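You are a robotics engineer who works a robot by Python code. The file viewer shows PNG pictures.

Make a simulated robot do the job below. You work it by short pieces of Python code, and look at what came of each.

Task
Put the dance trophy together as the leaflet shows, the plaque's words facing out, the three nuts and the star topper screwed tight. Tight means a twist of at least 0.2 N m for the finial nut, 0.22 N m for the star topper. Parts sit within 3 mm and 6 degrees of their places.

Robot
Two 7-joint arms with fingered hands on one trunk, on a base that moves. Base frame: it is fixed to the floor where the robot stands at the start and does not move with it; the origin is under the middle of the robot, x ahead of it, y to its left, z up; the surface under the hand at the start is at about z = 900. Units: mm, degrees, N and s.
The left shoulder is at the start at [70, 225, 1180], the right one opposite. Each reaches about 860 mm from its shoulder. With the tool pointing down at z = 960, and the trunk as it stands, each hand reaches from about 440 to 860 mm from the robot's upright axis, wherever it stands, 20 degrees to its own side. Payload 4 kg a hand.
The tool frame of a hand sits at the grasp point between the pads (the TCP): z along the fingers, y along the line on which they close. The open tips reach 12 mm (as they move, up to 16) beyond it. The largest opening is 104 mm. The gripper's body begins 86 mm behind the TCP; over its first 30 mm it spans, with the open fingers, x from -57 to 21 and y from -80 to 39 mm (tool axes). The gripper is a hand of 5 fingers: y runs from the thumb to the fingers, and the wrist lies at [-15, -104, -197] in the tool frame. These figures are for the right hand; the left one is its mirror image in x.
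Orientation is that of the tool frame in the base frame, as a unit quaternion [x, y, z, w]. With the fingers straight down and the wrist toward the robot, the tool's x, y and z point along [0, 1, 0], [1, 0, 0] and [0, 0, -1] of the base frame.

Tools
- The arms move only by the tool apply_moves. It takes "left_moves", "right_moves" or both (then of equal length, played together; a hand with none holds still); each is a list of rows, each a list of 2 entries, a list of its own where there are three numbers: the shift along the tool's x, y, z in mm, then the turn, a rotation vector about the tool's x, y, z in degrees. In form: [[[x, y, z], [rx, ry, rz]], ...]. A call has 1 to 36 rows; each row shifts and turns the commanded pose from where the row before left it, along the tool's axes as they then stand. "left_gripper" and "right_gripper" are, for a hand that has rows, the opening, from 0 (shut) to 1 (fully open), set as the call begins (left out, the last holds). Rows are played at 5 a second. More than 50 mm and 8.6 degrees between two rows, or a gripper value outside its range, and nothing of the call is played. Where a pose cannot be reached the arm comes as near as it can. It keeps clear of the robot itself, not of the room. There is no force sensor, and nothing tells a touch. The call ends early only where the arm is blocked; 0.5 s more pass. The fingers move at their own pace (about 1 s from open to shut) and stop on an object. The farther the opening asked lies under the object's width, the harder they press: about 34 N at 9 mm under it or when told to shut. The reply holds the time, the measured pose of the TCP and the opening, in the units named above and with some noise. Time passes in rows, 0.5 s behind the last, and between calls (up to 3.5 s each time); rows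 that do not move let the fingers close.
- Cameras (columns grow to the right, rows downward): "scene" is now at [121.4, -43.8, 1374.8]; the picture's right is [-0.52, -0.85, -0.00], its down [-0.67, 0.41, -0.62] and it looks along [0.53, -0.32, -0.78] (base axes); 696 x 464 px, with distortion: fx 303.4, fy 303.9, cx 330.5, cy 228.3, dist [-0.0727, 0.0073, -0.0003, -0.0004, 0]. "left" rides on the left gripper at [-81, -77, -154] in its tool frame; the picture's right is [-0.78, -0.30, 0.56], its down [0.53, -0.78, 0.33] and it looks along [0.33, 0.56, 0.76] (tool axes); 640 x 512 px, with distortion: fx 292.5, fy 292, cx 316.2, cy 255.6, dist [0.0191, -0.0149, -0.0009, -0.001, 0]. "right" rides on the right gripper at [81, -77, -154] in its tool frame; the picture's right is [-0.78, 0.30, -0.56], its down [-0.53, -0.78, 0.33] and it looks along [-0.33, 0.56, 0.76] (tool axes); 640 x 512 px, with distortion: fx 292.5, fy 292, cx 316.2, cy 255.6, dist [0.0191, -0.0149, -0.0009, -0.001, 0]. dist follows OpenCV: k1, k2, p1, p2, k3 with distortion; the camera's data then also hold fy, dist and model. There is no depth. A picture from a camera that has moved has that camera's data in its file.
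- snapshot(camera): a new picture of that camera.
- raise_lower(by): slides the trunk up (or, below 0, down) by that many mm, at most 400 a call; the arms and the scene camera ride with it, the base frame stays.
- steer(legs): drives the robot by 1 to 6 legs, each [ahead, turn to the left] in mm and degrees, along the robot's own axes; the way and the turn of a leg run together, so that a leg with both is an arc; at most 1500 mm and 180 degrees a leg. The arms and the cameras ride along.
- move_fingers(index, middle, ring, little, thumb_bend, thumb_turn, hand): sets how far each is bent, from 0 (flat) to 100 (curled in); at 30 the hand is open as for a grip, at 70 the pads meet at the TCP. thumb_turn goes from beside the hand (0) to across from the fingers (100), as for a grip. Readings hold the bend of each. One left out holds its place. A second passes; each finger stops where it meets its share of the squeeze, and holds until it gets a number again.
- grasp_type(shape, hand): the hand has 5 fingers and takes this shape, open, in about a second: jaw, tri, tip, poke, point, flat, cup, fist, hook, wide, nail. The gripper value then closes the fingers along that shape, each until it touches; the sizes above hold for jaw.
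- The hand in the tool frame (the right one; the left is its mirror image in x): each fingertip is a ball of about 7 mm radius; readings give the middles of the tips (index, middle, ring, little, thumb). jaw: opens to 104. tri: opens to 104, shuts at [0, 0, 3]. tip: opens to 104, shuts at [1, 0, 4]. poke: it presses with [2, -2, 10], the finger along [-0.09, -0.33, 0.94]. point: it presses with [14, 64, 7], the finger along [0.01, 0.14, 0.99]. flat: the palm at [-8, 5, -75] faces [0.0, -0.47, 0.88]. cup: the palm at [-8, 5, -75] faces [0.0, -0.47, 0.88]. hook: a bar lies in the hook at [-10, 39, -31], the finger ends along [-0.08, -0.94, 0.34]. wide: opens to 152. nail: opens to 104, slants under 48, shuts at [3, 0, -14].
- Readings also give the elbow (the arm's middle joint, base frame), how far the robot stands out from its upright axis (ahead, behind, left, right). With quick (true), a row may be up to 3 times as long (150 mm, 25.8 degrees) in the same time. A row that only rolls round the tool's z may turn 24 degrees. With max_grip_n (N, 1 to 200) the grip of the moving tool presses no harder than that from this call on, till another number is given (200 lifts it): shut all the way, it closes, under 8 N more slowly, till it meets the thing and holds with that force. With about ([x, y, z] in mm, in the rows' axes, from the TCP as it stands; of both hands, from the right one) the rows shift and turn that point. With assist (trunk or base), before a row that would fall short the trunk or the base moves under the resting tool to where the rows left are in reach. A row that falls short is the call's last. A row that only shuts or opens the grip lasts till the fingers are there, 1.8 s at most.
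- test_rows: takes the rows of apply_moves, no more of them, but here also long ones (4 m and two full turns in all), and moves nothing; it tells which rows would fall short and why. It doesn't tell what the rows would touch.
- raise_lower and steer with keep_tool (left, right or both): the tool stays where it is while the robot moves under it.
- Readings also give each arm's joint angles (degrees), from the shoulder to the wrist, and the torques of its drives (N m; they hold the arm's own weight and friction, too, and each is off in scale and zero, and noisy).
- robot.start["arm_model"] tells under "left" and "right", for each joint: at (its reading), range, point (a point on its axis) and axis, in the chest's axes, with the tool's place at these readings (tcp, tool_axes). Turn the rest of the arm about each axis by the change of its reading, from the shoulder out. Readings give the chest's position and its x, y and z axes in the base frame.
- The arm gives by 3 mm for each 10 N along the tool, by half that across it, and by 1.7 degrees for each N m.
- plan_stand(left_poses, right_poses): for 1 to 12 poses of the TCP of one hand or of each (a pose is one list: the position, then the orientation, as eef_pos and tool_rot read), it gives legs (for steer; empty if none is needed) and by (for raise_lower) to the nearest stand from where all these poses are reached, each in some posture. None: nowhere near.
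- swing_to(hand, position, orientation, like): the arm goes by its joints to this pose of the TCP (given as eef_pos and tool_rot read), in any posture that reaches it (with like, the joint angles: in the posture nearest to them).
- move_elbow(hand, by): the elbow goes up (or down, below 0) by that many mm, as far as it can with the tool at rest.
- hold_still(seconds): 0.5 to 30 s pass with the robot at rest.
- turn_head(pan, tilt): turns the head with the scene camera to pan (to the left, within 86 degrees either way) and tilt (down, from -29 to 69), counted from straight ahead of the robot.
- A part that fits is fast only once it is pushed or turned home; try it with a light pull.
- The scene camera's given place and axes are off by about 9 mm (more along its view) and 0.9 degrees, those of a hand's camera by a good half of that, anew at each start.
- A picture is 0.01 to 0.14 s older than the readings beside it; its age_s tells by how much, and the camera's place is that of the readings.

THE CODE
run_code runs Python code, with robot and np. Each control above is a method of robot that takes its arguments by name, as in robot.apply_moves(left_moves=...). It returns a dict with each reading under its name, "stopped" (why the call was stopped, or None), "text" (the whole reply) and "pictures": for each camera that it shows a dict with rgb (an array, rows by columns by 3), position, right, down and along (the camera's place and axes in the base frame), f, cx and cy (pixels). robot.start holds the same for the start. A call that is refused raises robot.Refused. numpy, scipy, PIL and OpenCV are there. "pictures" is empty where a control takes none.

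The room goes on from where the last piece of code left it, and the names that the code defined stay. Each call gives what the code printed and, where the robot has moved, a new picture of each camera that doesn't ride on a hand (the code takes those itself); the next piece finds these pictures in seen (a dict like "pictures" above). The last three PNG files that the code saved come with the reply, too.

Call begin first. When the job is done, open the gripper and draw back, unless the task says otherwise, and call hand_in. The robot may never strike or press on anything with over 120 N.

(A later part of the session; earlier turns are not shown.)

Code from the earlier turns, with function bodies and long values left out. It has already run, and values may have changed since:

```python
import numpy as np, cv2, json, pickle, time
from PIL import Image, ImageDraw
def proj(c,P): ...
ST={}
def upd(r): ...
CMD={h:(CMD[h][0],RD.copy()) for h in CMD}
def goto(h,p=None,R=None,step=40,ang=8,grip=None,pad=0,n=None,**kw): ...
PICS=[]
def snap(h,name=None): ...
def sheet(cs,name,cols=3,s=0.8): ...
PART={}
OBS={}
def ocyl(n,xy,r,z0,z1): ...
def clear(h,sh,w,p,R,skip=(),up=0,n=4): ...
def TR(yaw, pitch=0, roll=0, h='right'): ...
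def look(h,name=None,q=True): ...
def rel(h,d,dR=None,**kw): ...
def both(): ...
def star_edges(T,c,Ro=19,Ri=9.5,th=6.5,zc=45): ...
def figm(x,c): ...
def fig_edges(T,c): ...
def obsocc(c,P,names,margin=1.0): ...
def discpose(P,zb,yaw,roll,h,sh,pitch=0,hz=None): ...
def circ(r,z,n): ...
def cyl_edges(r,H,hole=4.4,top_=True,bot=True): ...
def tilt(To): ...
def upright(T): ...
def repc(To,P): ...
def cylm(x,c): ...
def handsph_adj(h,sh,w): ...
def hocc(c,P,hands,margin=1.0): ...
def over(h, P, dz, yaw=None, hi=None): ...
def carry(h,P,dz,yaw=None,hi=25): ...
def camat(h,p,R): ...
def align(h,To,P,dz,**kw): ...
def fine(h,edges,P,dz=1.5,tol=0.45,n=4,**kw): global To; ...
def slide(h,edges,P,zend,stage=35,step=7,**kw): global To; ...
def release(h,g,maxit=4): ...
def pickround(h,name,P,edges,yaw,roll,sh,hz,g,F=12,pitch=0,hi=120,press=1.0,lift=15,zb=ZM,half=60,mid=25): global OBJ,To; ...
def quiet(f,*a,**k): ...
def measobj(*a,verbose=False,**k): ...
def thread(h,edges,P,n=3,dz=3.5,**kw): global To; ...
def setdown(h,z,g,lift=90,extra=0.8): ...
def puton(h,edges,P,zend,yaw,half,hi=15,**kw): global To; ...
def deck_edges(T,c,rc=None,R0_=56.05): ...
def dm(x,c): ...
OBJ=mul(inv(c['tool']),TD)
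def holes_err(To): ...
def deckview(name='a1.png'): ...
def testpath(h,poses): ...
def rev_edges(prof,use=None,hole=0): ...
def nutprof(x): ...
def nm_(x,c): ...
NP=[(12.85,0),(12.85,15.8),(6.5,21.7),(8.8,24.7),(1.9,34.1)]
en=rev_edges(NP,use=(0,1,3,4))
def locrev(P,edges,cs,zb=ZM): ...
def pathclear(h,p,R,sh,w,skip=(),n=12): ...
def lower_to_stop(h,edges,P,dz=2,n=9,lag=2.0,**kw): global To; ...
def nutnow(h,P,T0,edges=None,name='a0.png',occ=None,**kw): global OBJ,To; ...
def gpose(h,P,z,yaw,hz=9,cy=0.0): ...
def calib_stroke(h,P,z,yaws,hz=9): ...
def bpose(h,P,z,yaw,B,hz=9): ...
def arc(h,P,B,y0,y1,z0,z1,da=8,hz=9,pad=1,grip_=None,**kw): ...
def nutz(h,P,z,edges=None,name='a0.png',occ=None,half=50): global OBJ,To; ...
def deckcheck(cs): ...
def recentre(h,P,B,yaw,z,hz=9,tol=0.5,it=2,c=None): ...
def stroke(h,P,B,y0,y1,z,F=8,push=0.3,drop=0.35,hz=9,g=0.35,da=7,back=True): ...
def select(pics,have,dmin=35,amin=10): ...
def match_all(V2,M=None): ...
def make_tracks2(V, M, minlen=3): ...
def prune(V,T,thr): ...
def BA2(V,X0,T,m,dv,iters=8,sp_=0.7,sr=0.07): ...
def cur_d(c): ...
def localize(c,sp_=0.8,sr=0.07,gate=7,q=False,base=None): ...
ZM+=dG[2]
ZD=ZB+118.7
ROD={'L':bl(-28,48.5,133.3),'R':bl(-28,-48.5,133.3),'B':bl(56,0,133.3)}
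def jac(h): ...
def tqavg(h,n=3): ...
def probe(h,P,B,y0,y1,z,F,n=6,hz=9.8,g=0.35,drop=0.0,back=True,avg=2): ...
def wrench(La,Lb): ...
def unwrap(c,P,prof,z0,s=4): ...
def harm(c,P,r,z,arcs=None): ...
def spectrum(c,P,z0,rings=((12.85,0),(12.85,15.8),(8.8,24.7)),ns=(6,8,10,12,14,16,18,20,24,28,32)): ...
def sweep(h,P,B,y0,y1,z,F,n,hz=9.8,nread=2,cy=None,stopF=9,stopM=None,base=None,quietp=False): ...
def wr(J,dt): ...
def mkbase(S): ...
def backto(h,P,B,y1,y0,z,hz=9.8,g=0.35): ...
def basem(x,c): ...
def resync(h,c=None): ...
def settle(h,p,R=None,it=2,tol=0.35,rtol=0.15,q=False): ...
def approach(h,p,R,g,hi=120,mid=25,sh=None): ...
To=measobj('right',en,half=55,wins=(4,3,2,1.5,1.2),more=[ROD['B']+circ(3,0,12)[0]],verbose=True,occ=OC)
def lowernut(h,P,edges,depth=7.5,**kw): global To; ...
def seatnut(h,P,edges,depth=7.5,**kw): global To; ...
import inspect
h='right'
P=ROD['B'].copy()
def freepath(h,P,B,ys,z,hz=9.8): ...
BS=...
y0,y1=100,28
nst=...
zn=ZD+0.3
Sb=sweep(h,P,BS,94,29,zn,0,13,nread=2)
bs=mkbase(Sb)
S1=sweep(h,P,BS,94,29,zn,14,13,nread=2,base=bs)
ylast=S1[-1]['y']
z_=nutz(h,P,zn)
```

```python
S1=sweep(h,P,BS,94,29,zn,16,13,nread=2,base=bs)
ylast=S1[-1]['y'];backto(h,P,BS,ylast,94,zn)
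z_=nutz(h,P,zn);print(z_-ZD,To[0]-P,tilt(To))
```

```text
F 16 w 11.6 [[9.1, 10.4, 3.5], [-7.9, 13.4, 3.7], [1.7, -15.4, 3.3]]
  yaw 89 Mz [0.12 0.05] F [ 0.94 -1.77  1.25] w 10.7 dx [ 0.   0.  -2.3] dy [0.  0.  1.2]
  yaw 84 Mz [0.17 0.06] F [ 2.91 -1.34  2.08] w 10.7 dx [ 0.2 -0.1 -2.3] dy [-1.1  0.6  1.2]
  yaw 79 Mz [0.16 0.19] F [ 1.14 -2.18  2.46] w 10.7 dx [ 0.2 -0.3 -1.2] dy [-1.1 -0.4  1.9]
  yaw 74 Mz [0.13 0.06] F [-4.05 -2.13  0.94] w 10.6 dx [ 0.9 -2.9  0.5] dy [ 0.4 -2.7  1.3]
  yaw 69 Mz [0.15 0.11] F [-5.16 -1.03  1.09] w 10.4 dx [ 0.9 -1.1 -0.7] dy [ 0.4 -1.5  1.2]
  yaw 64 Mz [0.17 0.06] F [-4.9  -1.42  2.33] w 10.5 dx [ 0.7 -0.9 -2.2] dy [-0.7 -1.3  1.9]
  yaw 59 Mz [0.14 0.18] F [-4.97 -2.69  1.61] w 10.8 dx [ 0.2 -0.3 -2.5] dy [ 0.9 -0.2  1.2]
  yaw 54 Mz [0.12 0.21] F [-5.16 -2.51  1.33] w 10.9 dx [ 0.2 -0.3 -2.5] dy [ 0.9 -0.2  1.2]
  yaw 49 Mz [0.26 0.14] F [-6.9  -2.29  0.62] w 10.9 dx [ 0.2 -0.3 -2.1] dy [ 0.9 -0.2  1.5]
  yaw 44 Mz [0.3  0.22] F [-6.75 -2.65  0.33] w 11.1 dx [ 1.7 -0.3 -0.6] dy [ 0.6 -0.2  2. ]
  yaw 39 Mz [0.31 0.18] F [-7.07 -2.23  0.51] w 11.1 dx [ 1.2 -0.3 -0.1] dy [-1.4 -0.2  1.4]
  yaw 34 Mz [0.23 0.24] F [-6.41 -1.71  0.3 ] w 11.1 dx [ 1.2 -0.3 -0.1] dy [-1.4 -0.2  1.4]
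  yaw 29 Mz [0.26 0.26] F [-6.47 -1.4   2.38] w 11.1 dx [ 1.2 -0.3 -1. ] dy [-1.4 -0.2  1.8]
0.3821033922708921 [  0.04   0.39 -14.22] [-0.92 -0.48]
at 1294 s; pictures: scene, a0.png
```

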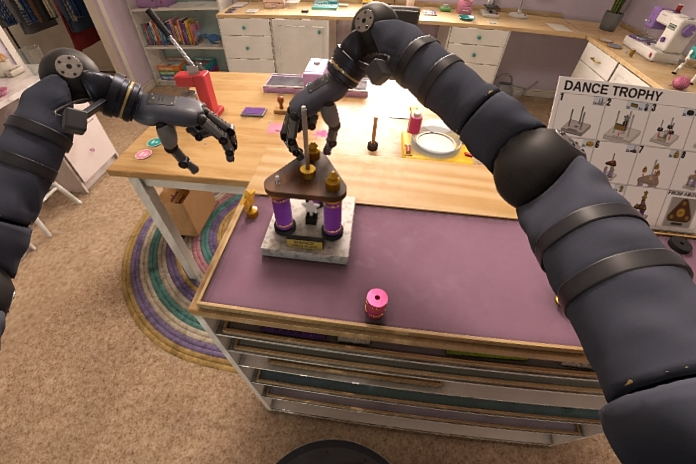

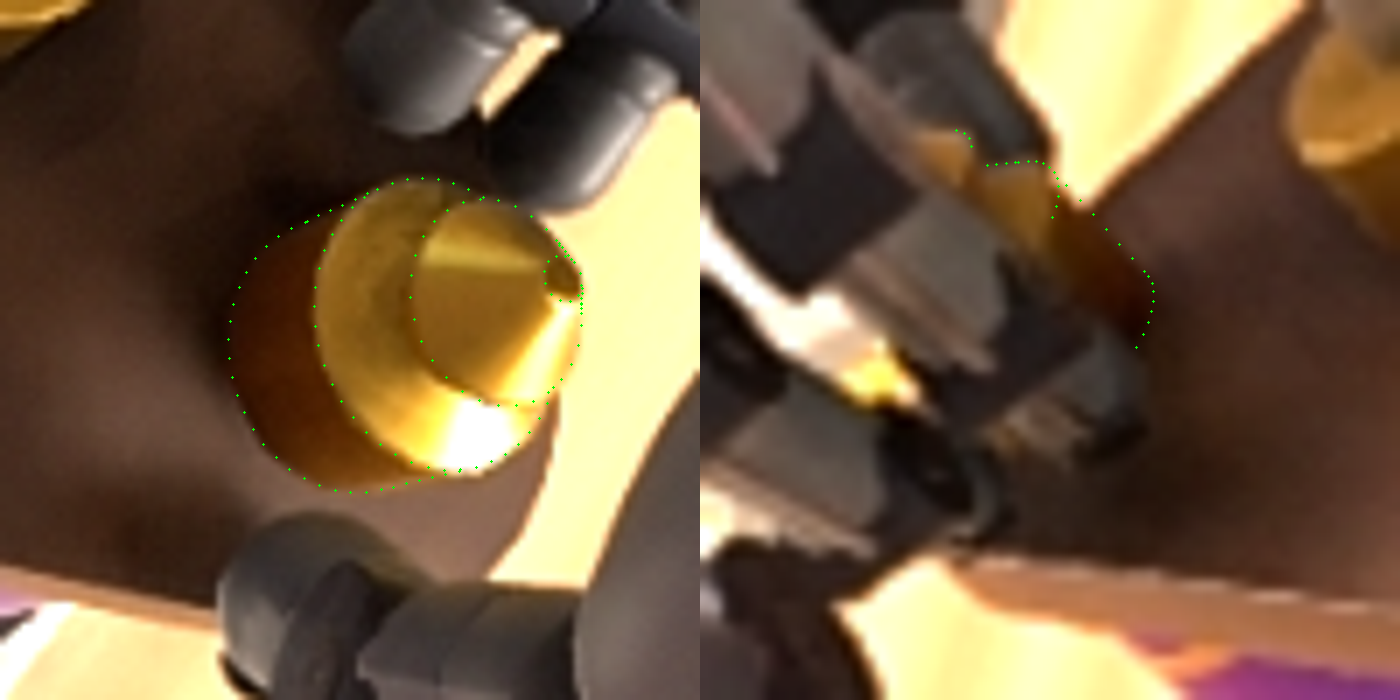

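```python
S2=sweep(h,P,BS,94,29,zn,18,13,nread=2,base=bs,stopM=0.42)
ylast=S2[-1]['y'];backto(h,P,BS,ylast,94,zn)
z_=nutz(h,P,zn);print(z_-ZD,To[0]-P,tilt(To))
cl,cr=both();T_=deckcheck([cl,cr])
```

```text
F 18 w 18.9 [[7.8, 15.8, 4.1], [-8.8, 15.2, 4.1], [0.3, -18.4, 3.6]]
  yaw 89 Mz [0.16 0.18] F [ 1.77  1.24 -0.1 ] w 18.1 dx [ 0.6 -1.  -0.8] dy [-0.5 -1.3  1.4]
  yaw 84 Mz [0.23 0.01] F [ 1.83  0.19 -0.14] w 17.9 dx [ 1.2 -2.2 -2.4] dy [-1.9 -0.9  0.8]
  yaw 79 Mz [0.19 0.09] F [ 1.04  0.56 -0.11] w 16.6 dx [ 1.6 -2.2 -2.1] dy [-1.5 -0.9  1.5]
  yaw 74 Mz [0.07 0.18] F [ 2.73 -1.11  2.15] w 16.7 dx [ 1.2 -0.9 -0.1] dy [-2.1 -2.1  1.4]
  yaw 69 Mz [0.25 0.25] F [ 2.72 -0.71  2.46] w 16.6 dx [ 0.9 -0.9 -0.1] dy [-1.2 -2.1  1.4]
  yaw 64 Mz [0.01 0.17] F [ 2.9  -2.2   2.94] w 16.6 dx [ 0.9 -0.9 -0.1] dy [-1.2 -2.1  1.4]
  yaw 59 Mz [0.08 0.1 ] F [-2.32 -2.59  2.23] w 17.4 dx [ 0.  -0.4  0.9] dy [-0.2 -2.5  1.5]
  yaw 54 Mz [0.18 0.08] F [-2.55 -2.63  1.98] w 17.3 dx [ 0.  -0.4 -1. ] dy [-0.2 -2.5  1.1]
  yaw 49 Mz [0.16 0.18] F [-2.56 -2.36  1.95] w 17.0 dx [ 0.   0.  -2.3] dy [-0.2 -1.6  2. ]
  yaw 44 Mz [0.18 0.14] F [-3.91 -2.42  0.85] w 16.8 dx [ 0.3  0.  -2.6] dy [-1.1 -1.6  2.2]
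  yaw 39 Mz [0.27 0.14] F [-3.02 -0.59  1.48] w 16.5 dx [ 0.3 -0.2 -2.6] dy [-1.1 -1.9  2.2]
  yaw 34 Mz [0.28 0.22] F [-3.86  0.89  0.1 ] w 16.2 dx [ 0.3 -0.8 -1.5] dy [-1.1 -3.6  2.1]
  yaw 29 Mz [0.25 0.24] F [-3.43  1.49  0.42] w 15.5 dx [ 0.3 -0.8 -0.3] dy [-1.1 -3.6  3.2]
0.2245372120612501 [  0.1    0.4  -14.38] [-0.56 -0.45]
  views 2 n 412 med px 0.27 sd [0.05 0.07 0.08 0.09 0.04 0.1 ]
obj err [0.24 0.66 0.22] rot [ 0.27  0.09 -0.35]
  views 2 n 119 med px 0.22 base [-0.07 -0.16  0.    0.15  0.    0.  ]
at 1317 s; pictures: scene, a0.png
```

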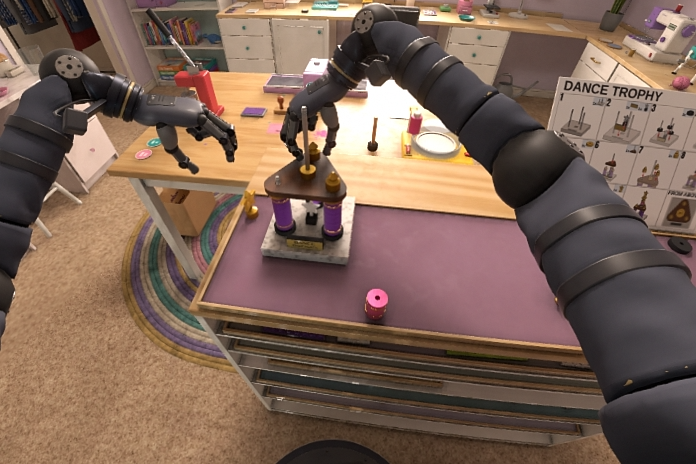

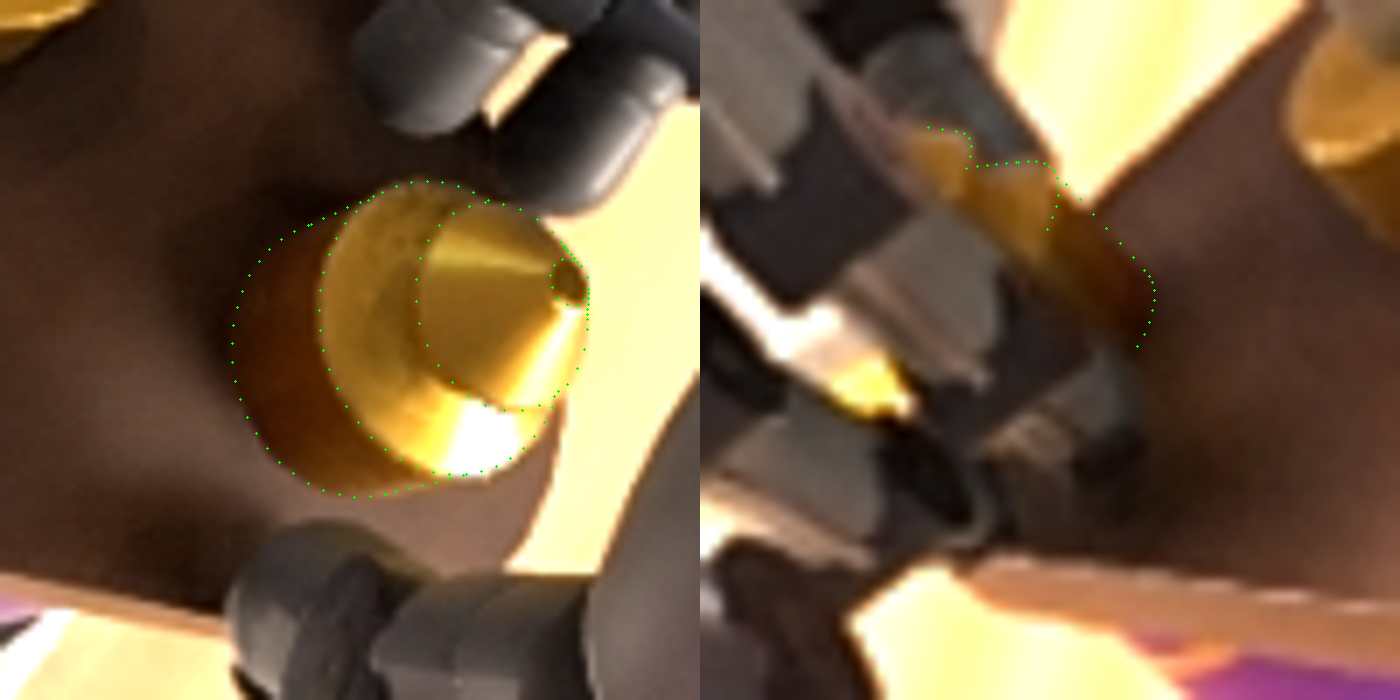

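```python
print(NP,NX)
for S_ in (Sb,S1,S2): print(np.array([d['q'] for d in S_])[[0,6,12]])
```

```text
[(12.85, 0), (12.85, 15.8), (6.5, 21.7), (8.8, 24.7), (1.9, 34.1)] [ 518.01 -229.81   12.75   15.65    8.78   24.67    1.83   34.09]
[[ 87.3  11.7 -65.   51.  101.  -83.7 -50.5]
 [ 85.6  20.6 -69.   72.5  86.  -70.2  -9.7]
 [ 87.7  21.6 -73.9  82.8  66.8 -72.7  31.9]]
[[ 87.   12.2 -66.1  51.6 101.6 -82.6 -50.3]
 [ 86.3  20.6 -70.   72.4  86.4 -69.8  -9.7]
 [ 88.4  21.5 -75.8  82.7  67.1 -71.7  32.3]]
[[ 86.5  12.  -65.7  51.5 100.9 -82.8 -50.4]
 [ 87.   20.7 -71.6  71.9  87.7 -68.8 -10. ]
 [ 90.2  21.9 -78.3  82.2  69.1 -70.1  32.3]]
at 1317 s; pictures: none, as the robot has not moved
```

```python
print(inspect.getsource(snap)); print(type(PICS),len(PICS))
def avgun(h,P,z,n=5):
    U=[]
    for i in range(n):
        c=look(h);U.append(unwrap(c,P,NP,z).astype(float))
    return np.mean(U,0),c
Pn=To[0].copy()
U1,c=avgun(h,Pn,Pn[2])
def hp(U):
    g=np.log(U[...,:2].mean(-1)+10);return cv2.GaussianBlur(g,(0,0),2)-cv2.GaussianBlur(g,(0,0),14)
Image.fromarray(np.vstack([U1.clip(0,255).astype('u1'),np.repeat((128+hp(U1)*900).clip(0,255).astype('u1')[...,None],3,2)])).save('a1.png')
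a=c['position']-Pn;print(np.degrees(np.arctan2(a[1],a[0])))
```

```text
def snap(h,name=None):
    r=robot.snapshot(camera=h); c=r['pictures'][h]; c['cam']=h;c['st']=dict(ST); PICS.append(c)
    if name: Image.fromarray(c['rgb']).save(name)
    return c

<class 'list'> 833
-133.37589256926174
at 1317 s; pictures: a1.png
```

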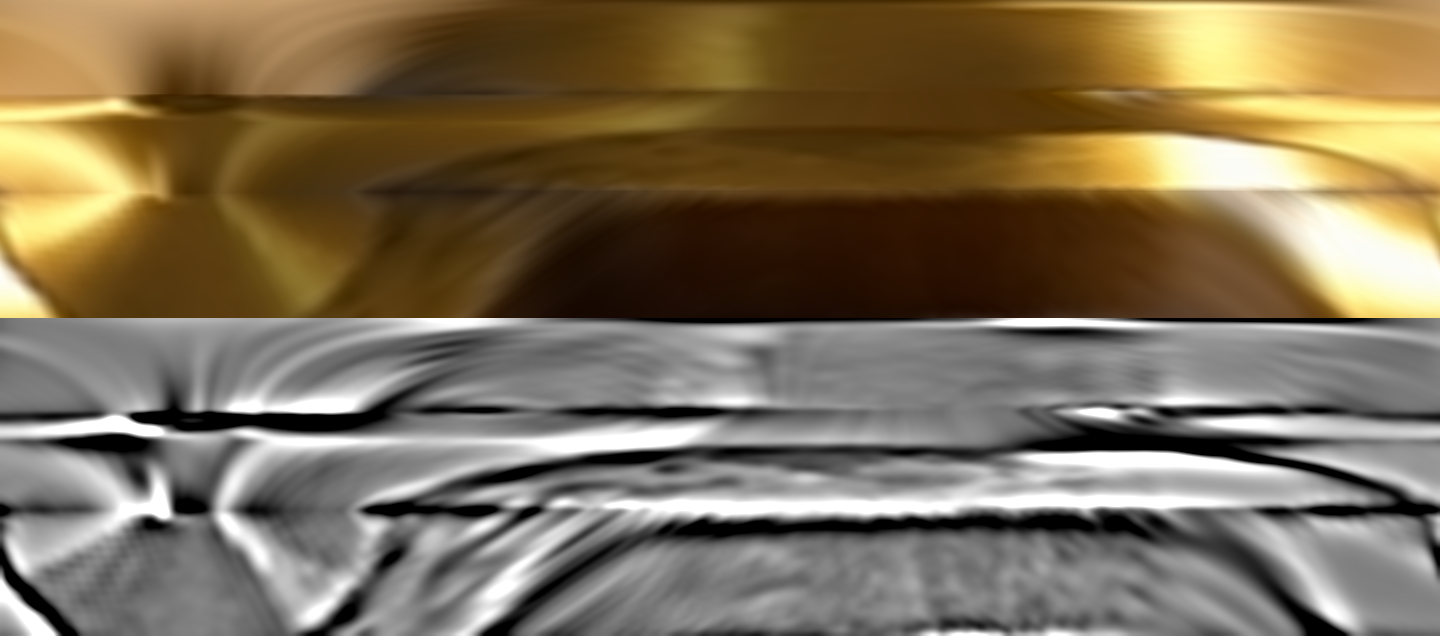

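```python
def nutz_n(h,P,z,n=5,edges=None):
    zs=[nutz(h,P,z,edges=edges)-ZD for i in range(n)];print('z %.2f +- %.2f'%(np.mean(zs),np.std(zs)/np.sqrt(n-1)));return np.mean(zs)
def summ(S): print('mean Mz %.2f'%np.mean([-d['W'][:,5].mean() for d in S]),'prof',np.array([-d['W'][:,5].mean() for d in S]))
nutz_n(h,P,zn)
r=upd(robot.move_elbow(hand='right',by=-40));print('elbow',ST['right_elbow'])
Sb=sweep(h,P,BS,94,29,zn,0,13,nread=3);bs=mkbase(Sb)
arc(h,P,BS,29,94,zn+.8,zn+.8,hz=9.8,pad=2)
S3=sweep(h,P,BS,94,29,zn,20,13,nread=3,base=bs,stopM=0.45);summ(S3)
ylast=S3[-1]['y'];backto(h,P,BS,ylast,94,zn)
nutz_n(h,P,zn)
```

```text
z 0.23 +- 0.02
elbow [397.7, -240.2, 1154.3]
baseline rms [0.17 0.22 0.07 0.09 0.01 0.02 0.01] read sd [0.31 0.35 0.2  0.21 0.04 0.05 0.03]
  F 20 w 14.8 [[8.5, 15.6, 5.0], [-9.8, 14.4, 4.1], [-0.6, -16.1, 3.1]]
  yaw 89 Mz [ 0.05 -0.03  0.05] F [-1.96  0.77  1.26] w 15.5 dx [-0.1  0.6 -0.7] dy [ 0.3 -0.3  0.3]
  yaw 84 Mz [ 0.02 -0.02  0.06] F [-2.27  0.78  0.41] w 14.1 dx [-0.1  1.3 -2.1] dy [ 0.3 -0.4  0.6]
  yaw 79 Mz [0.16 0.07 0.12] F [-2.31  0.44  1.42] w 14.3 dx [ 0.8  1.3 -2.1] dy [-0.8 -0.4  0.6]
  yaw 74 Mz [0.29 0.22 0.22] F [-3.4   1.07  1.19] w 14.1 dx [ 0.8  1.3 -2.1] dy [-0.8 -0.4  0.6]
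  yaw 69 Mz [0.37 0.31 0.27] F [-5.46  0.32  1.33] w 14.1 dx [ 0.9  1.3 -0.2] dy [ 0.4 -0.4  1.6]
  yaw 64 Mz [0.38 0.3  0.26] F [-6.84  0.99  0.94] w 14.1 dx [ 0.9  1.3 -0.2] dy [ 0.4 -0.4  1.6]
  yaw 59 Mz [0.28 0.27 0.28] F [-6.41  0.87  0.97] w 14.2 dx [ 1.3  1.3 -0.2] dy [ 0.2 -0.4  1.6]
  yaw 54 Mz [0.27 0.25 0.3 ] F [-6.24  2.05  0.47] w 14.2 dx [ 1.3  0.8 -0.2] dy [ 0.2 -1.9  1.6]
  yaw 49 Mz [0.36 0.29 0.25] F [-6.83  3.54  0.56] w 12.4 dx [1.3 0.2 1.3] dy [ 0.9 -3.8  4.7]
  yaw 44 Mz [0.27 0.26 0.21] F [-4.81  5.12  0.41] w 12.1 dx [2.  0.2 0.5] dy [-1.  -3.8  4.1]
  yaw 39 Mz [0.38 0.34 0.29] F [-5.13  4.12  0.48] w 11.9 dx [ 2.   0.2 -0.8] dy [-1.  -3.8  4.1]
  yaw 34 Mz [0.35 0.33 0.34] F [-4.82  3.8   0.77] w 11.9 dx [ 2.   0.  -0.8] dy [-1.  -3.8  4.1]
  yaw 29 Mz [0.41 0.3  0.29] F [-4.48  3.9   1.14] w 11.9 dx [ 2.   0.  -0.8] dy [-1.  -3.8  4.1]
mean Mz 0.24 prof [0.02 0.02 0.12 0.24 0.32 0.32 0.28 0.27 0.3  0.25 0.34 0.34 0.33]
z 0.26 +- 0.02
at 1373 s; pictures: scene, a0.png
```

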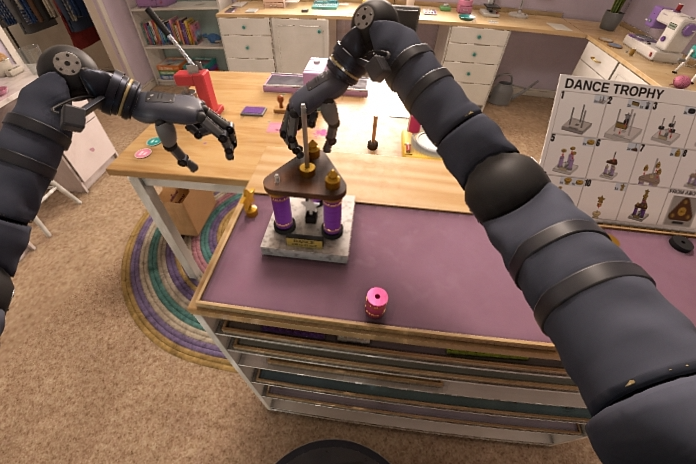

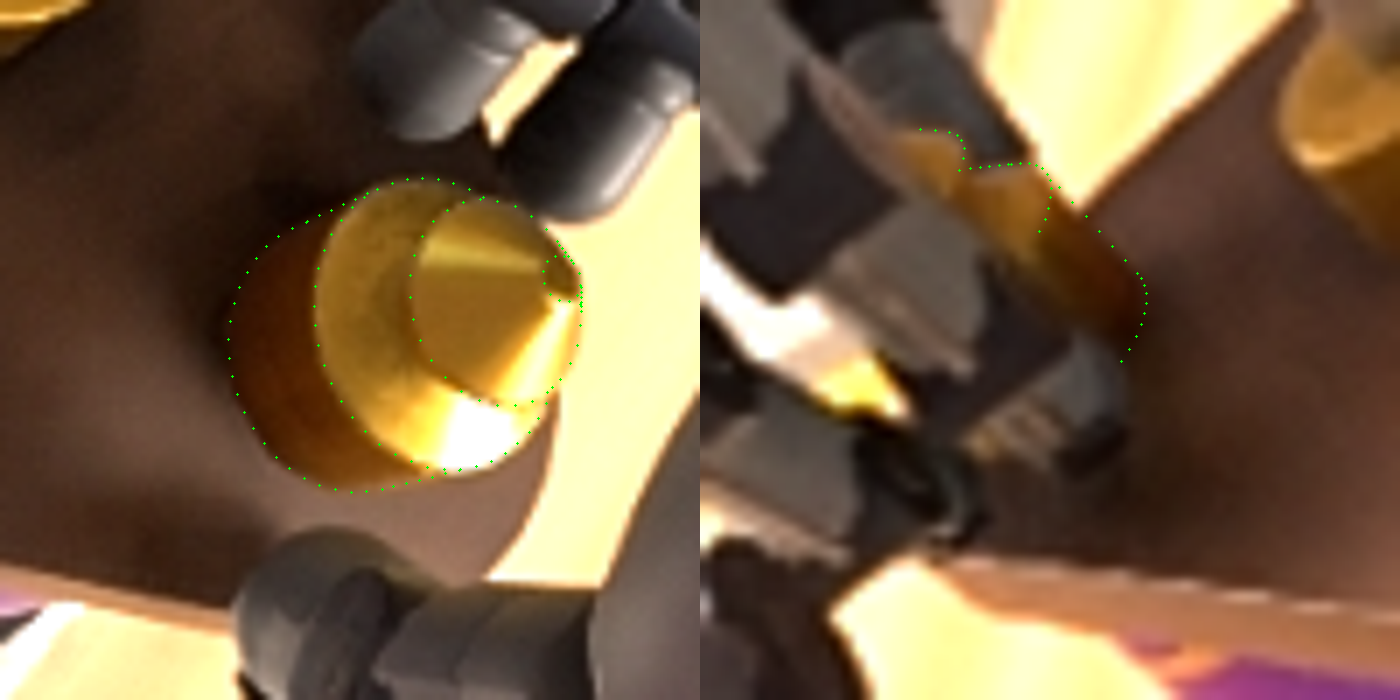

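```python
S4=sweep(h,P,BS,94,29,zn,21,13,nread=3,base=bs,stopM=0.42);summ(S4)
ylast=S4[-1]['y'];backto(h,P,BS,ylast,70,zn)
nutz_n(h,P,zn)
cl,cr=both();T_=deckcheck([cl,cr])
```

```text
F 21 w 13.0 [[8.8, 11.4, 4.3], [-9.5, 13.4, 4.4], [-0.9, -15.9, 2.8]]
  yaw 89 Mz [0.15 0.05 0.23] F [0.16 0.73 0.52] w 12.1 dx [1.  0.4 0.8] dy [ 1.  -0.7  1. ]
  yaw 84 Mz [0.2  0.01 0.2 ] F [ 1.06 -1.96  2.22] w 12.0 dx [ 1.6 -1.3 -0.7] dy [-0.3 -0.8  1.1]
  yaw 79 Mz [0.21 0.17 0.15] F [ 3.65 -1.79  1.13] w 11.4 dx [-1.1  1.2  2.8] dy [-1.   0.2  1. ]
  yaw 74 Mz [0.1  0.07 0.15] F [ 6.26 -2.51  1.51] w 11.4 dx [-1.1  2.1  0.6] dy [-1.   1.3  1. ]
  yaw 69 Mz [0.19 0.08 0.12] F [ 6.36 -2.09  2.08] w 12.1 dx [ 0.1 -1.1 -1.2] dy [-1.6  1.6  0.8]
  yaw 64 Mz [0.22 0.2  0.18] F [ 5.62 -2.6   3.1 ] w 12.1 dx [ 0.4 -2.  -1. ] dy [-2.2  0.5  1.4]
  yaw 59 Mz [0.37 0.17 0.17] F [ 3.2  -2.44  1.98] w 12.4 dx [ 1.  -1.5 -2.5] dy [-1.8  1.   1.7]
  yaw 54 Mz [0.29 0.34 0.26] F [ 2.25 -4.39  2.35] w 12.4 dx [-0.3 -1.5 -2.5] dy [-0.2  0.6  1.7]
  yaw 49 Mz [0.42 0.17 0.2 ] F [-2.16 -3.41  0.57] w 12.4 dx [ 0.3 -0.4  2. ] dy [ 3.  -0.4  0.6]
  yaw 44 Mz [0.27 0.18 0.13] F [-6.26 -1.62  0.59] w 11.4 dx [3.3 1.9 1.5] dy [ 1.7 -0.9  1.8]
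  yaw 39 Mz [0.19 0.09 0.22] F [-6.66 -1.97  0.15] w 11.8 dx [ 1.5  1.5 -0.3] dy [ 1.8 -0.8  0.4]
  yaw 34 Mz [0.32 0.25 0.25] F [-5.04 -1.45  0.69] w 11.8 dx [1.5 0.5 0. ] dy [1.8 0.2 1.9]
  yaw 29 Mz [0.29 0.26 0.31] F [-3.79  2.13  0.16] w 11.2 dx [2.9 0.4 0. ] dy [ 0.8 -2.4  1.9]
mean Mz 0.20 prof [0.14 0.14 0.18 0.11 0.13 0.2  0.23 0.3  0.26 0.2  0.17 0.28 0.29]
z 0.39 +- 0.07
  views 2 n 445 med px 0.31 sd [0.04 0.05 0.08 0.06 0.05 0.07]
obj err [1.02 1.45 0.24] rot [ 0.58 -0.09 -0.35]
  views 2 n 85 med px 0.17 base [0.38 0.03 0.   0.19 0.   0.  ]
at 1402 s; pictures: scene, a0.png
```

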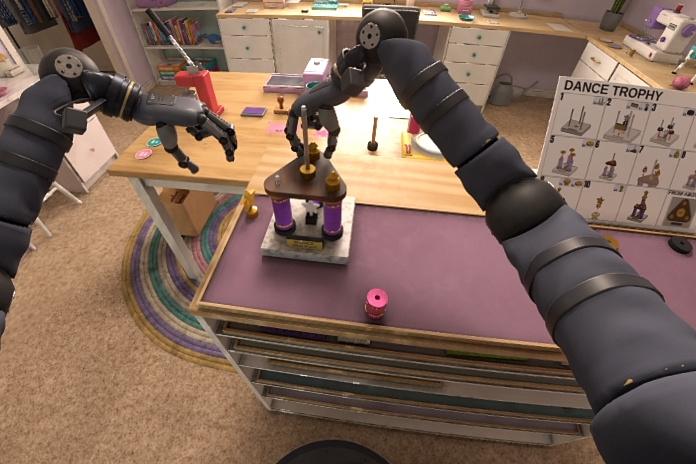

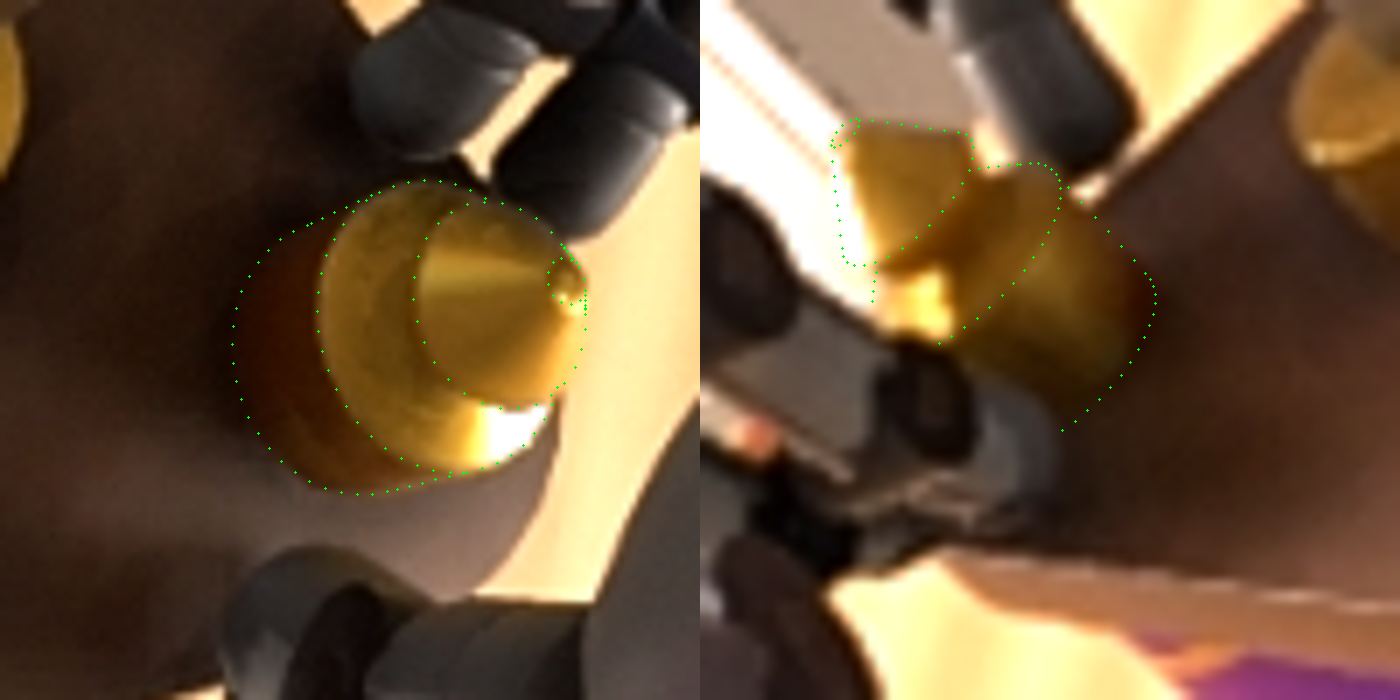

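```python
ocyl('nB',ROD['B'],13,ZD,ZD+34.1)
resync(h,cr)
print(clear(h,'tri',44,*CMD[h],skip=('deck','rodB','gB','cB','nB'),up=60,n=2))
rel(h,[0,0,50],step=10,pad=1)
p1=np.array([600,-130,1130.]);R1=TR(50,0,0,h);print(pathclear(h,p1,R1,'tri',44))
print(PART['nut3'],PART['cup'],PART['pink'],OBS['nut3'],OBS['rimN'],OBS['base'])
PH=np.array([450,10,ZM])
for y in (0,20,40,60): print('R',y,clear('right','tri',44,*gpose('right',PH,ZM,y,10),skip=('mat',),up=60,n=2))
for y in (0,-20,-40,-60): print('L',y,clear('left','tri',44,*gpose('left',PH,ZM,y,10),skip=('mat',),up=60,n=2))
for y in (-60,-40,-20,0,20): print('pick',y,clear('right','tri',44,*gpose('right',PART['nut3'],ZM,y,10),skip=('mat','nut3'),up=60,n=2))
```

```text
resync right (array([-2.2 ,  1.87, -1.34]), array([-0.02,  0.13, -0.65]))
[(30.9, 'rodC', 'palm', 10), (39.7, 'boss', 'index', 0)]
(20.2, 'nB', 'index', 0)
[ 423.5  -474.78  923.93] [ 362.64 -456.14  952.84] [ 380.27 -102.39  952.87] ('c', array([ 422.73, -474.59]), 13, 908.2, 943) ('b', array([ 302.85, -308.15]), np.float64(77.85369220055738), np.float64(1059.9601614565318), 6, 908.2, 916) ('b', array([578.2 ,   0.13]), -12.2, 170, 170, 908.2, 934.0)
R 0 [(-8.6, 'base', 'mid', 0), (-3.9, 'plq', 'mid', 0)]
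R 20 [(-6.1, 'base', 'mid', 0), (-0.6, 'plq', 'mid', 0)]
R 40 [(-11.0, 'deck', 'palm', 40), (0.6, 'base', 'mid', 0)]
R 60 [(-15.0, 'deck', 'palm', 40), (5.4, 'plq', 'little', 0)]
L 0 [(-5.3, 'base', 'index', 0), (-0.1, 'plq', 'mid', 0)]
L -20 [(-8.4, 'base', 'mid', 0), (-3.9, 'plq', 'mid', 0)]
L -40 [(-7.1, 'base', 'mid', 0), (-6.9, 'deck', 'palm', 40)]
L -60 [(-14.3, 'deck', 'palm', 40), (-1.3, 'base', 'mid', 0)]
pick -60 [(10.9, 'cup', 'thumb', 0), (95.3, 'rimF', 'index', 0)]
pick -40 [(-0.9, 'cup', 'thumb', 0), (90.1, 'rimF', 'index', 0)]
pick -20 [(-7.1, 'cup', 'thumb', 0), (86.7, 'rimF', 'mid', 0)]
pick 0 [(-3.5, 'cup', 'thumb', 0), (84.4, 'rimF', 'mid', 0)]
pick 20 [(7.2, 'cup', 'thumb', 0), (87.5, 'rimF', 'mid', 0)]
at 1403 s; pictures: scene
```

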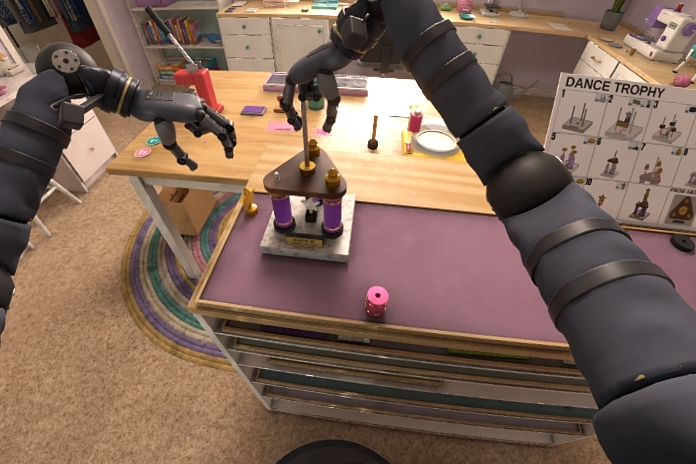

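```python
goto(h,p1,R1,step=20)
for y in (35,50,65,80): print('pick',y,clear('right','tri',46,*gpose('right',PART['nut3'],ZM,y,10),skip=('mat','nut3'),up=60,n=2))
for xy in ((430,0),(420,-20),(440,-120),(450,-150),(470,-170)):
    PH=np.r_[xy,ZM]
    print(xy,'R',[(y,clear('right','tri',46,*gpose('right',PH,ZM,y,10),skip=('mat',),up=100,n=1)[0][:2]) for y in (0,30,60)])
    print(xy,'L',[(y,clear('left','tri',46,*gpose('left',PH,ZM,y,10),skip=('mat',),up=100,n=1)[0][:2]) for y in (10,-20,-50,-70)])
testpath('right',[(PART['nut3']+[0,0,120],TR(50,0,0)),gpose('right',PART['nut3'],ZM,50,10)])
```

```text
pick 35 [(16.8, 'cup', 'thumb', 0), (92.6, 'rimF', 'mid', 0)]
pick 50 [(26.4, 'cup', 'thumb', 0), (94.5, 'rimF', 'little', 0)]
pick 65 [(34.8, 'cup', 'thumb', 0), (95.4, 'rimF', 'little', 0)]
pick 80 [(27.2, 'cup', 'index', 30), (92.9, 'leaflet', 'wrist', 60)]
(430, 0) R [(0, (6.4, 'base')), (30, (12.5, 'base')), (60, (4.7, 'deck'))]
(430, 0) L [(10, (10.7, 'base')), (-20, (6.5, 'base')), (-50, (6.5, 'deck')), (-70, (4.9, 'deck'))]
(420, -20) R [(0, (11.7, 'base')), (30, (17.9, 'base')), (60, (17.1, 'deck'))]
(420, -20) L [(10, (13.9, 'rimN')), (-20, (11.8, 'base')), (-50, (16.3, 'base')), (-70, (17.5, 'deck'))]
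(440, -120) R [(0, (2.4, 'pink')), (30, (18.7, 'base')), (60, (13.7, 'base'))]
(440, -120) L [(10, (7.4, 'pink')), (-20, (-1.1, 'pink')), (-50, (11.6, 'pink')), (-70, (24.2, 'pink'))]
(450, -150) R [(0, (30.6, 'pink')), (30, (45.3, 'base')), (60, (39.1, 'base'))]
(450, -150) L [(10, (36.5, 'pink')), (-20, (22.0, 'pink')), (-50, (22.4, 'pink')), (-70, (31.5, 'pink'))]
(470, -170) R [(0, (58.0, 'pink')), (30, (60.5, 'base')), (60, (53.6, 'base'))]
(470, -170) L [(10, (58.1, 'base')), (-20, (49.5, 'pink')), (-50, (48.5, 'pink')), (-70, (37.9, 'deck'))]
6 ['every row is in reach']
at 1405 s; pictures: scene
```

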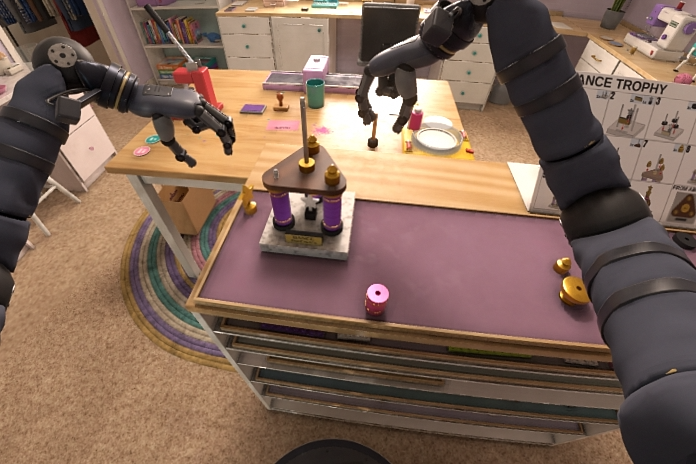

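```python
PH=np.array([422,-18,ZM])
testpath('left',[((480,150,1120),TR(-60,0,0,'left')),((422,-18,1060),TR(-45,0,0,'left')),gpose('left',PH,ZM,-45,10)])
pickround('right','nut3',PART['nut3'],en,50,0,'tri',10,0.38,F=7,half=50,hi=130)
```

```text
6 ['every row is in reach']
clear [(26.1, 'cup', 'thumb', 20), (94.5, 'rimF', 'little', 0), (98.5, 'leaflet', 'palm', 130)]
resync right (array([-1.93, -1.09, -2.54]), array([ 0.19, -0.5 , -0.13]))
  settle [ 1.13 -2.01 -3.08] [ 0.2  -0.27  0.11]
  settle [-1.02  0.13  0.34] [ 0.09 -0.28  0.13]
  last [-1.71 -0.94 -5.7 ]
  at [-1.88 -1.45  0.84]
  at [-0.57  0.65 -0.27]
tri w 18.8 [62.0, 63.0, 100.0, 100.0, 63.0, 100.0] [[8.5, 16.9, 4.2], [-8.9, 16.5, 4.2], [-24.4, -5.0, -64.7], [-36.0, -6.9, -70.4], [0.3, -15.6, 2.8]]
tri w 18.8 [62.0, 63.0, 100.0, 100.0, 63.0, 100.0] [[8.5, 16.9, 4.2], [-8.9, 16.5, 4.2], [-24.4, -5.0, -64.8], [-36.4, -6.2, -69.0], [0.3, -15.6, 2.8]]
  off [ 2.07  2.38 15.17] tilt [-1.25  1.32]
[ 0.59  1.5  12.44]
at 1417 s; pictures: scene, a0.png
```

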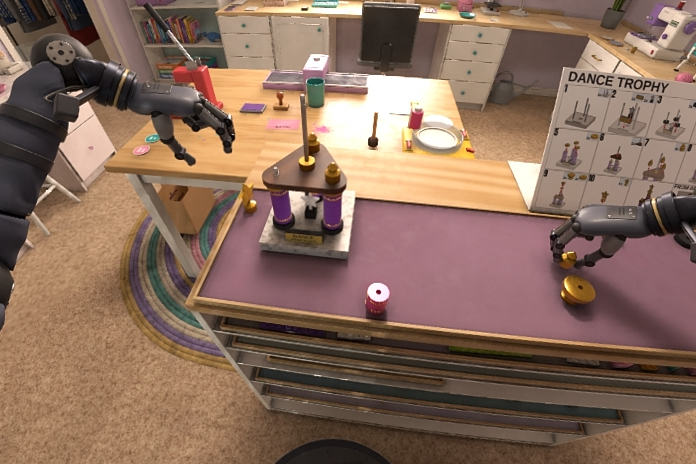

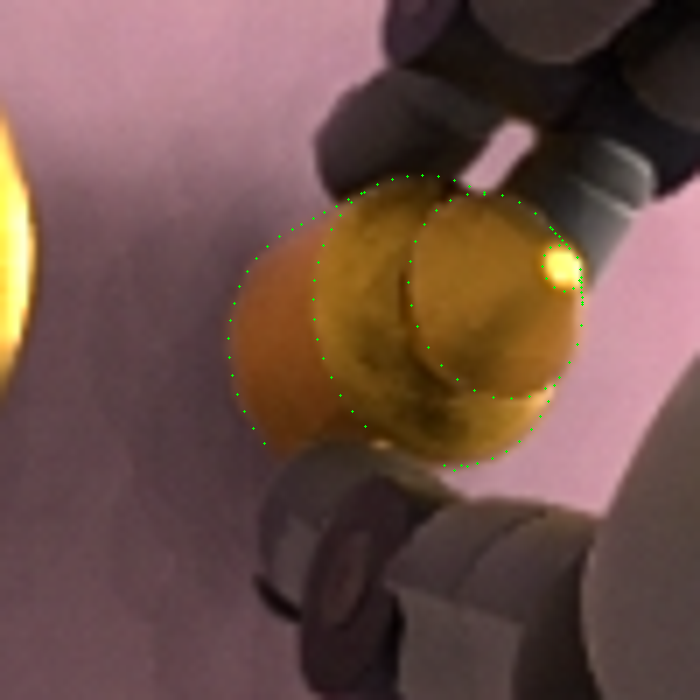

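```python
h='right'
rel(h,[0,0,70],step=15)
p,R=over(h,PH,80,40);print(pathclear(h,p,R,'tri',26,skip=('mat',)));testpath(h,[(p,R),over(h,PH,0,40)])
goto(h,p,R,step=30,ang=6,pad=1)
p,R=over(h,PH,12,40);print(clear(h,'tri',44,p,R,skip=('mat',),up=70))
goto(h,p,R,step=12,pad=2)
To=measobj(h,en,obs=False,half=50,wins=(4,2.5,1.5,1.2),prior=(2,2,2,3,3,3));repc(To,PH);print(OBJ[0],tilt(To))
```

```text
(29.5, 'deck', 'mid', 0)
6 ['every row is in reach']
[(22.5, 'deck', 'palm', 30), (23.7, 'base', 'mid', 0), (29.3, 'plq', 'mid', 0), (29.7, 'rimN', 'thumb', 0)]
STOPPED stopped in row 6 (right hand): the arm was blocked; the commanded pose is now the measured one
time_s: 1424.3
left_eef_pos: [599.7, 173.8, 1079.3]
left_tool_rot: [0.988, 0.087, 0.013, 0.13]
left_gripper_width: 53.7
left_shape: tri
left_bend: [49.0, 50.0, 95.0, 96.0, 50.0, 100.0]
left_fingertips: [[-9.2, 34.4, 3.4], [9.2, 33.6, 4.3], [25.2, -6.7, -55.1], [35.6, -8.8, -61.8], [0.6, -36.4, 3.4]]
left_joint angles: [68.8, 36.6, -38.2, 75.3, 101.5, -86.9, -46.9]
left_joint torques: [23.78, 3.28,
  off [ 3.29  0.95 42.12] tilt [-1.07 -1.89]
[ 0.44  1.51 12.16] [-1.07 -1.89]
at 1424 s; pictures: scene, a0.png
```

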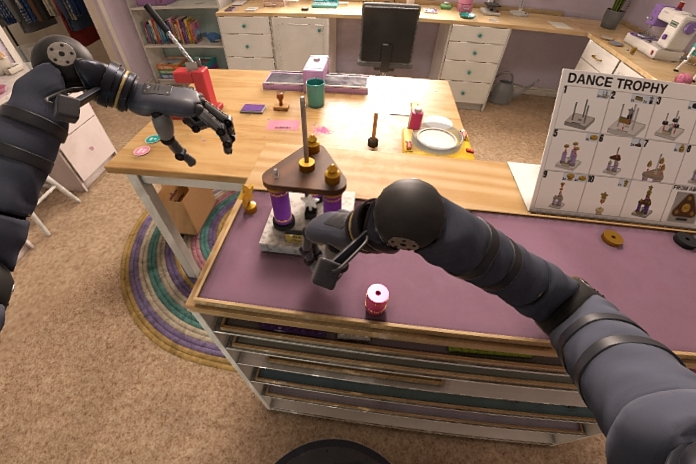

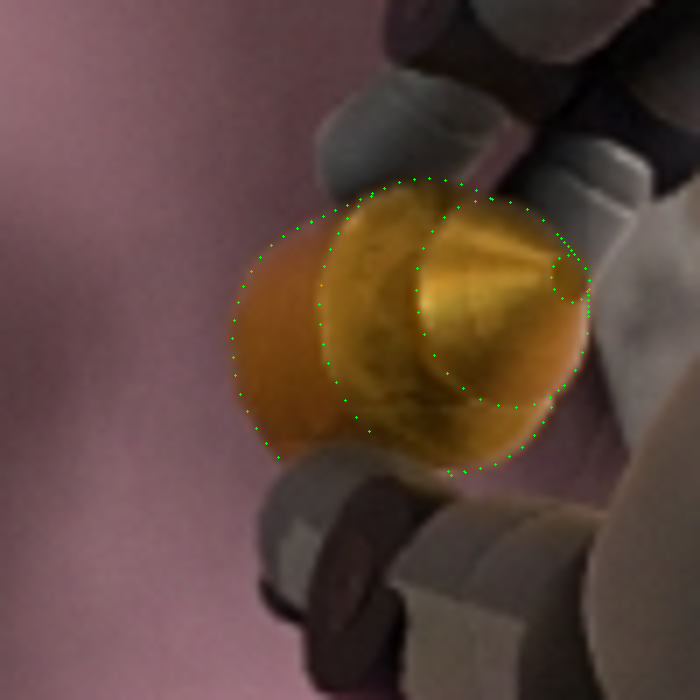

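```python
print({k:ST[k] for k in ST if k.startswith('right') or k.startswith('chest') or k.startswith('robot')})
c=look('scene','a1.png');print(proj(c,np.array([ST['right_elbow']],float)))
print(OBS['rimN'],OBS['cup'])
cl,cr=both();sheet([cl,cr],'a2.png',2,1)
```

```text
{'right_eef_pos': [425.0, -16.9, 962.3], 'right_tool_rot': [0.422, 0.907, 0.015, -0.009], 'right_gripper_width': 18.1, 'right_shape': 'tri', 'right_bend': [62.0, 63.0, 100.0, 100.0, 63.0, 100.0], 'right_fingertips': [[8.3, 16.8, 3.9], [-8.9, 16.5, 4.2], [-24.4, -5.0, -64.8], [-36.4, -6.2, -69.0], [0.3, -15.6, 2.8]], 'right_joint angles': [48.9, 27.1, -51.5, 129.3, 44.6, -92.6, 35.8], 'right_joint torques': [10.31, 2.34, 4.18, 0.26, -0.85, 0.54, 0.15], 'right_elbow': [304.5, -363.0, 991.1], 'robot x, y, heading': [0.3, 0.4, 0.0], 'chest position': [1.5, 0.7, 1181.2], 'chest axes': [[1.0, 0.0008, -0.0002], [-0.0008, 1.0, -0.0009], [0.0002, 0.0009, 1.0]], "right joints allow a turn about the tool's z of": [110.0, -220.0]}
[[568.05 310.34]]
('b', array([ 302.85, -308.15]), np.float64(77.85369220055738), np.float64(1059.9601614565318), 6, 908.2, 916) ('c', array([ 361.89, -455.86]), 25, 908.2, np.float64(953.2069665238156))
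at 1424 s; pictures: a1.png, a2.png
```

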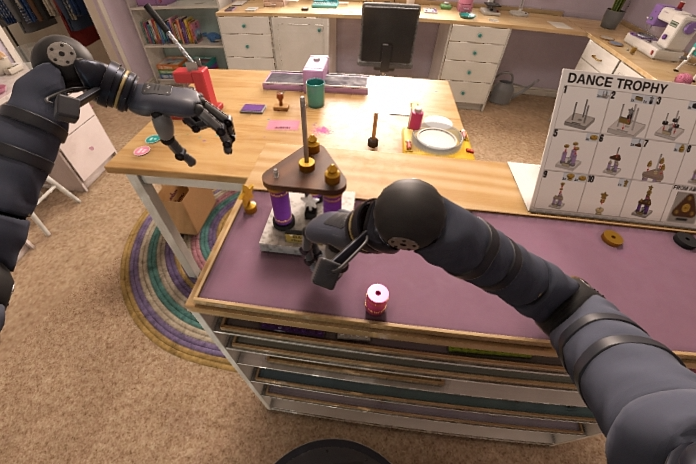

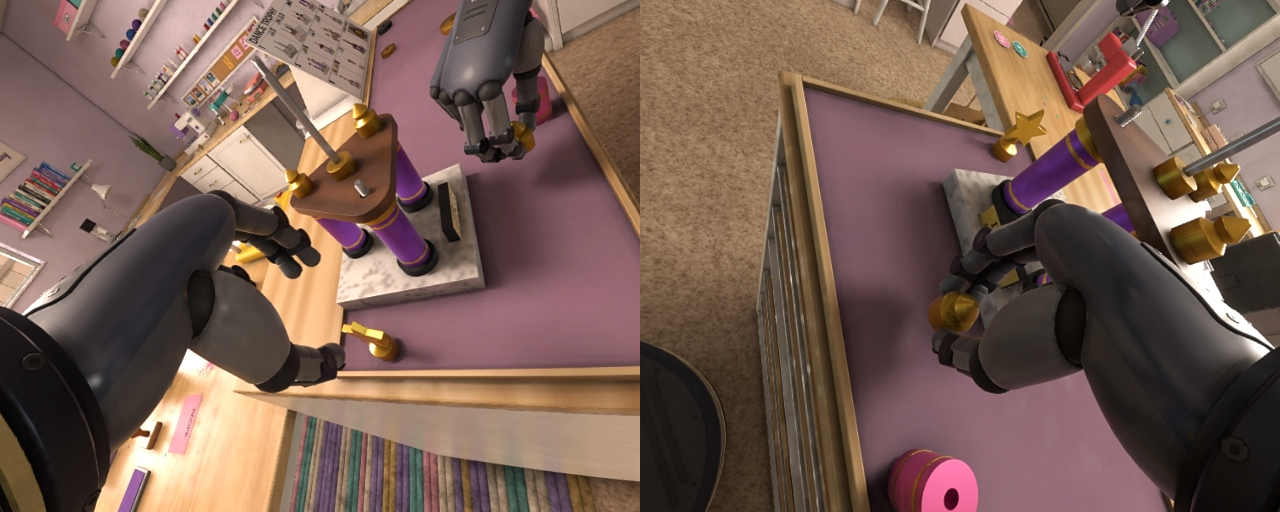

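```python
r=upd(robot.move_elbow(hand='right',by=130));print(r['stopped'],ST['right_elbow'],ST['right_joint angles'])
_goto0=goto
def elbow_guard(h,dz=0,zmin=1040):
    z=ST[h+'_elbow'][2]+min(0,dz)*0.9
    if z<zmin:
        r=upd(robot.move_elbow(hand=h,by=float(zmin+25-z)));print('elbow raised',h,ST[h+'_elbow'])
def goto(h,p=None,R=None,step=40,ang=8,grip=None,pad=0,n=None,**kw):
    if p is not None:
        d=np.array(p,float)-CMD[h][0]
        if np.linalg.norm(d)>14: elbow_guard(h,d[2])
    r=_goto0(h,p,R,step,ang,grip,pad,n,**kw)
    if ST[h+'_elbow'][2]<1030: print('LOW ELBOW',h,ST[h+'_elbow'])
    return r
c=look('scene','a1.png',q=False);cl,cr=both();T_=deckcheck([cl,cr])
for k in ('cup','pink','g4','blk3'): print(k,PART[k],proj(c,PART[k][None]))
im=Image.fromarray(c['rgb']).resize((1392,928),Image.LANCZOS);d=ImageDraw.Draw(im)
for k in ('cup','pink','g4','blk3'):
    u,v=proj(c,PART[k][None])[0]*2+0.5;d.ellipse([u-2,v-2,u+2,v+2],fill=(0,255,0))
im.save('a1.png')
```

```text
None [336.2, -409.7, 1121.4] [76.3, 37.6, -81.2, 129.2, 52.8, -71.7, 53.7]
loc scene inl 461 / 586 d [ 0.26 -0.91  1.67  0.   -0.01  0.08] sd [0.26 0.19 0.1 ]
  views 2 n 411 med px 0.2 sd [0.08 0.08 0.04 0.05 0.05 0.13]
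obj err [ 0.64  0.61 -0.23] rot [ 0.19  0.09 -0.43]
  views 2 n 101 med px 0.16 base [0.36 0.2  0.   0.17 0.   0.  ]
cup [ 362.64 -456.14  952.84] [[584.03 285.85]]
pink [ 380.27 -102.39  952.87] [[379.18 294.14]]
g4 [ 483.58 -636.51  917.57] [[613.5  238.18]]
blk3 [ 461.2  -815.5   919.76] [[687.38 240.07]]
at 1426 s; pictures: scene, a1.png
```

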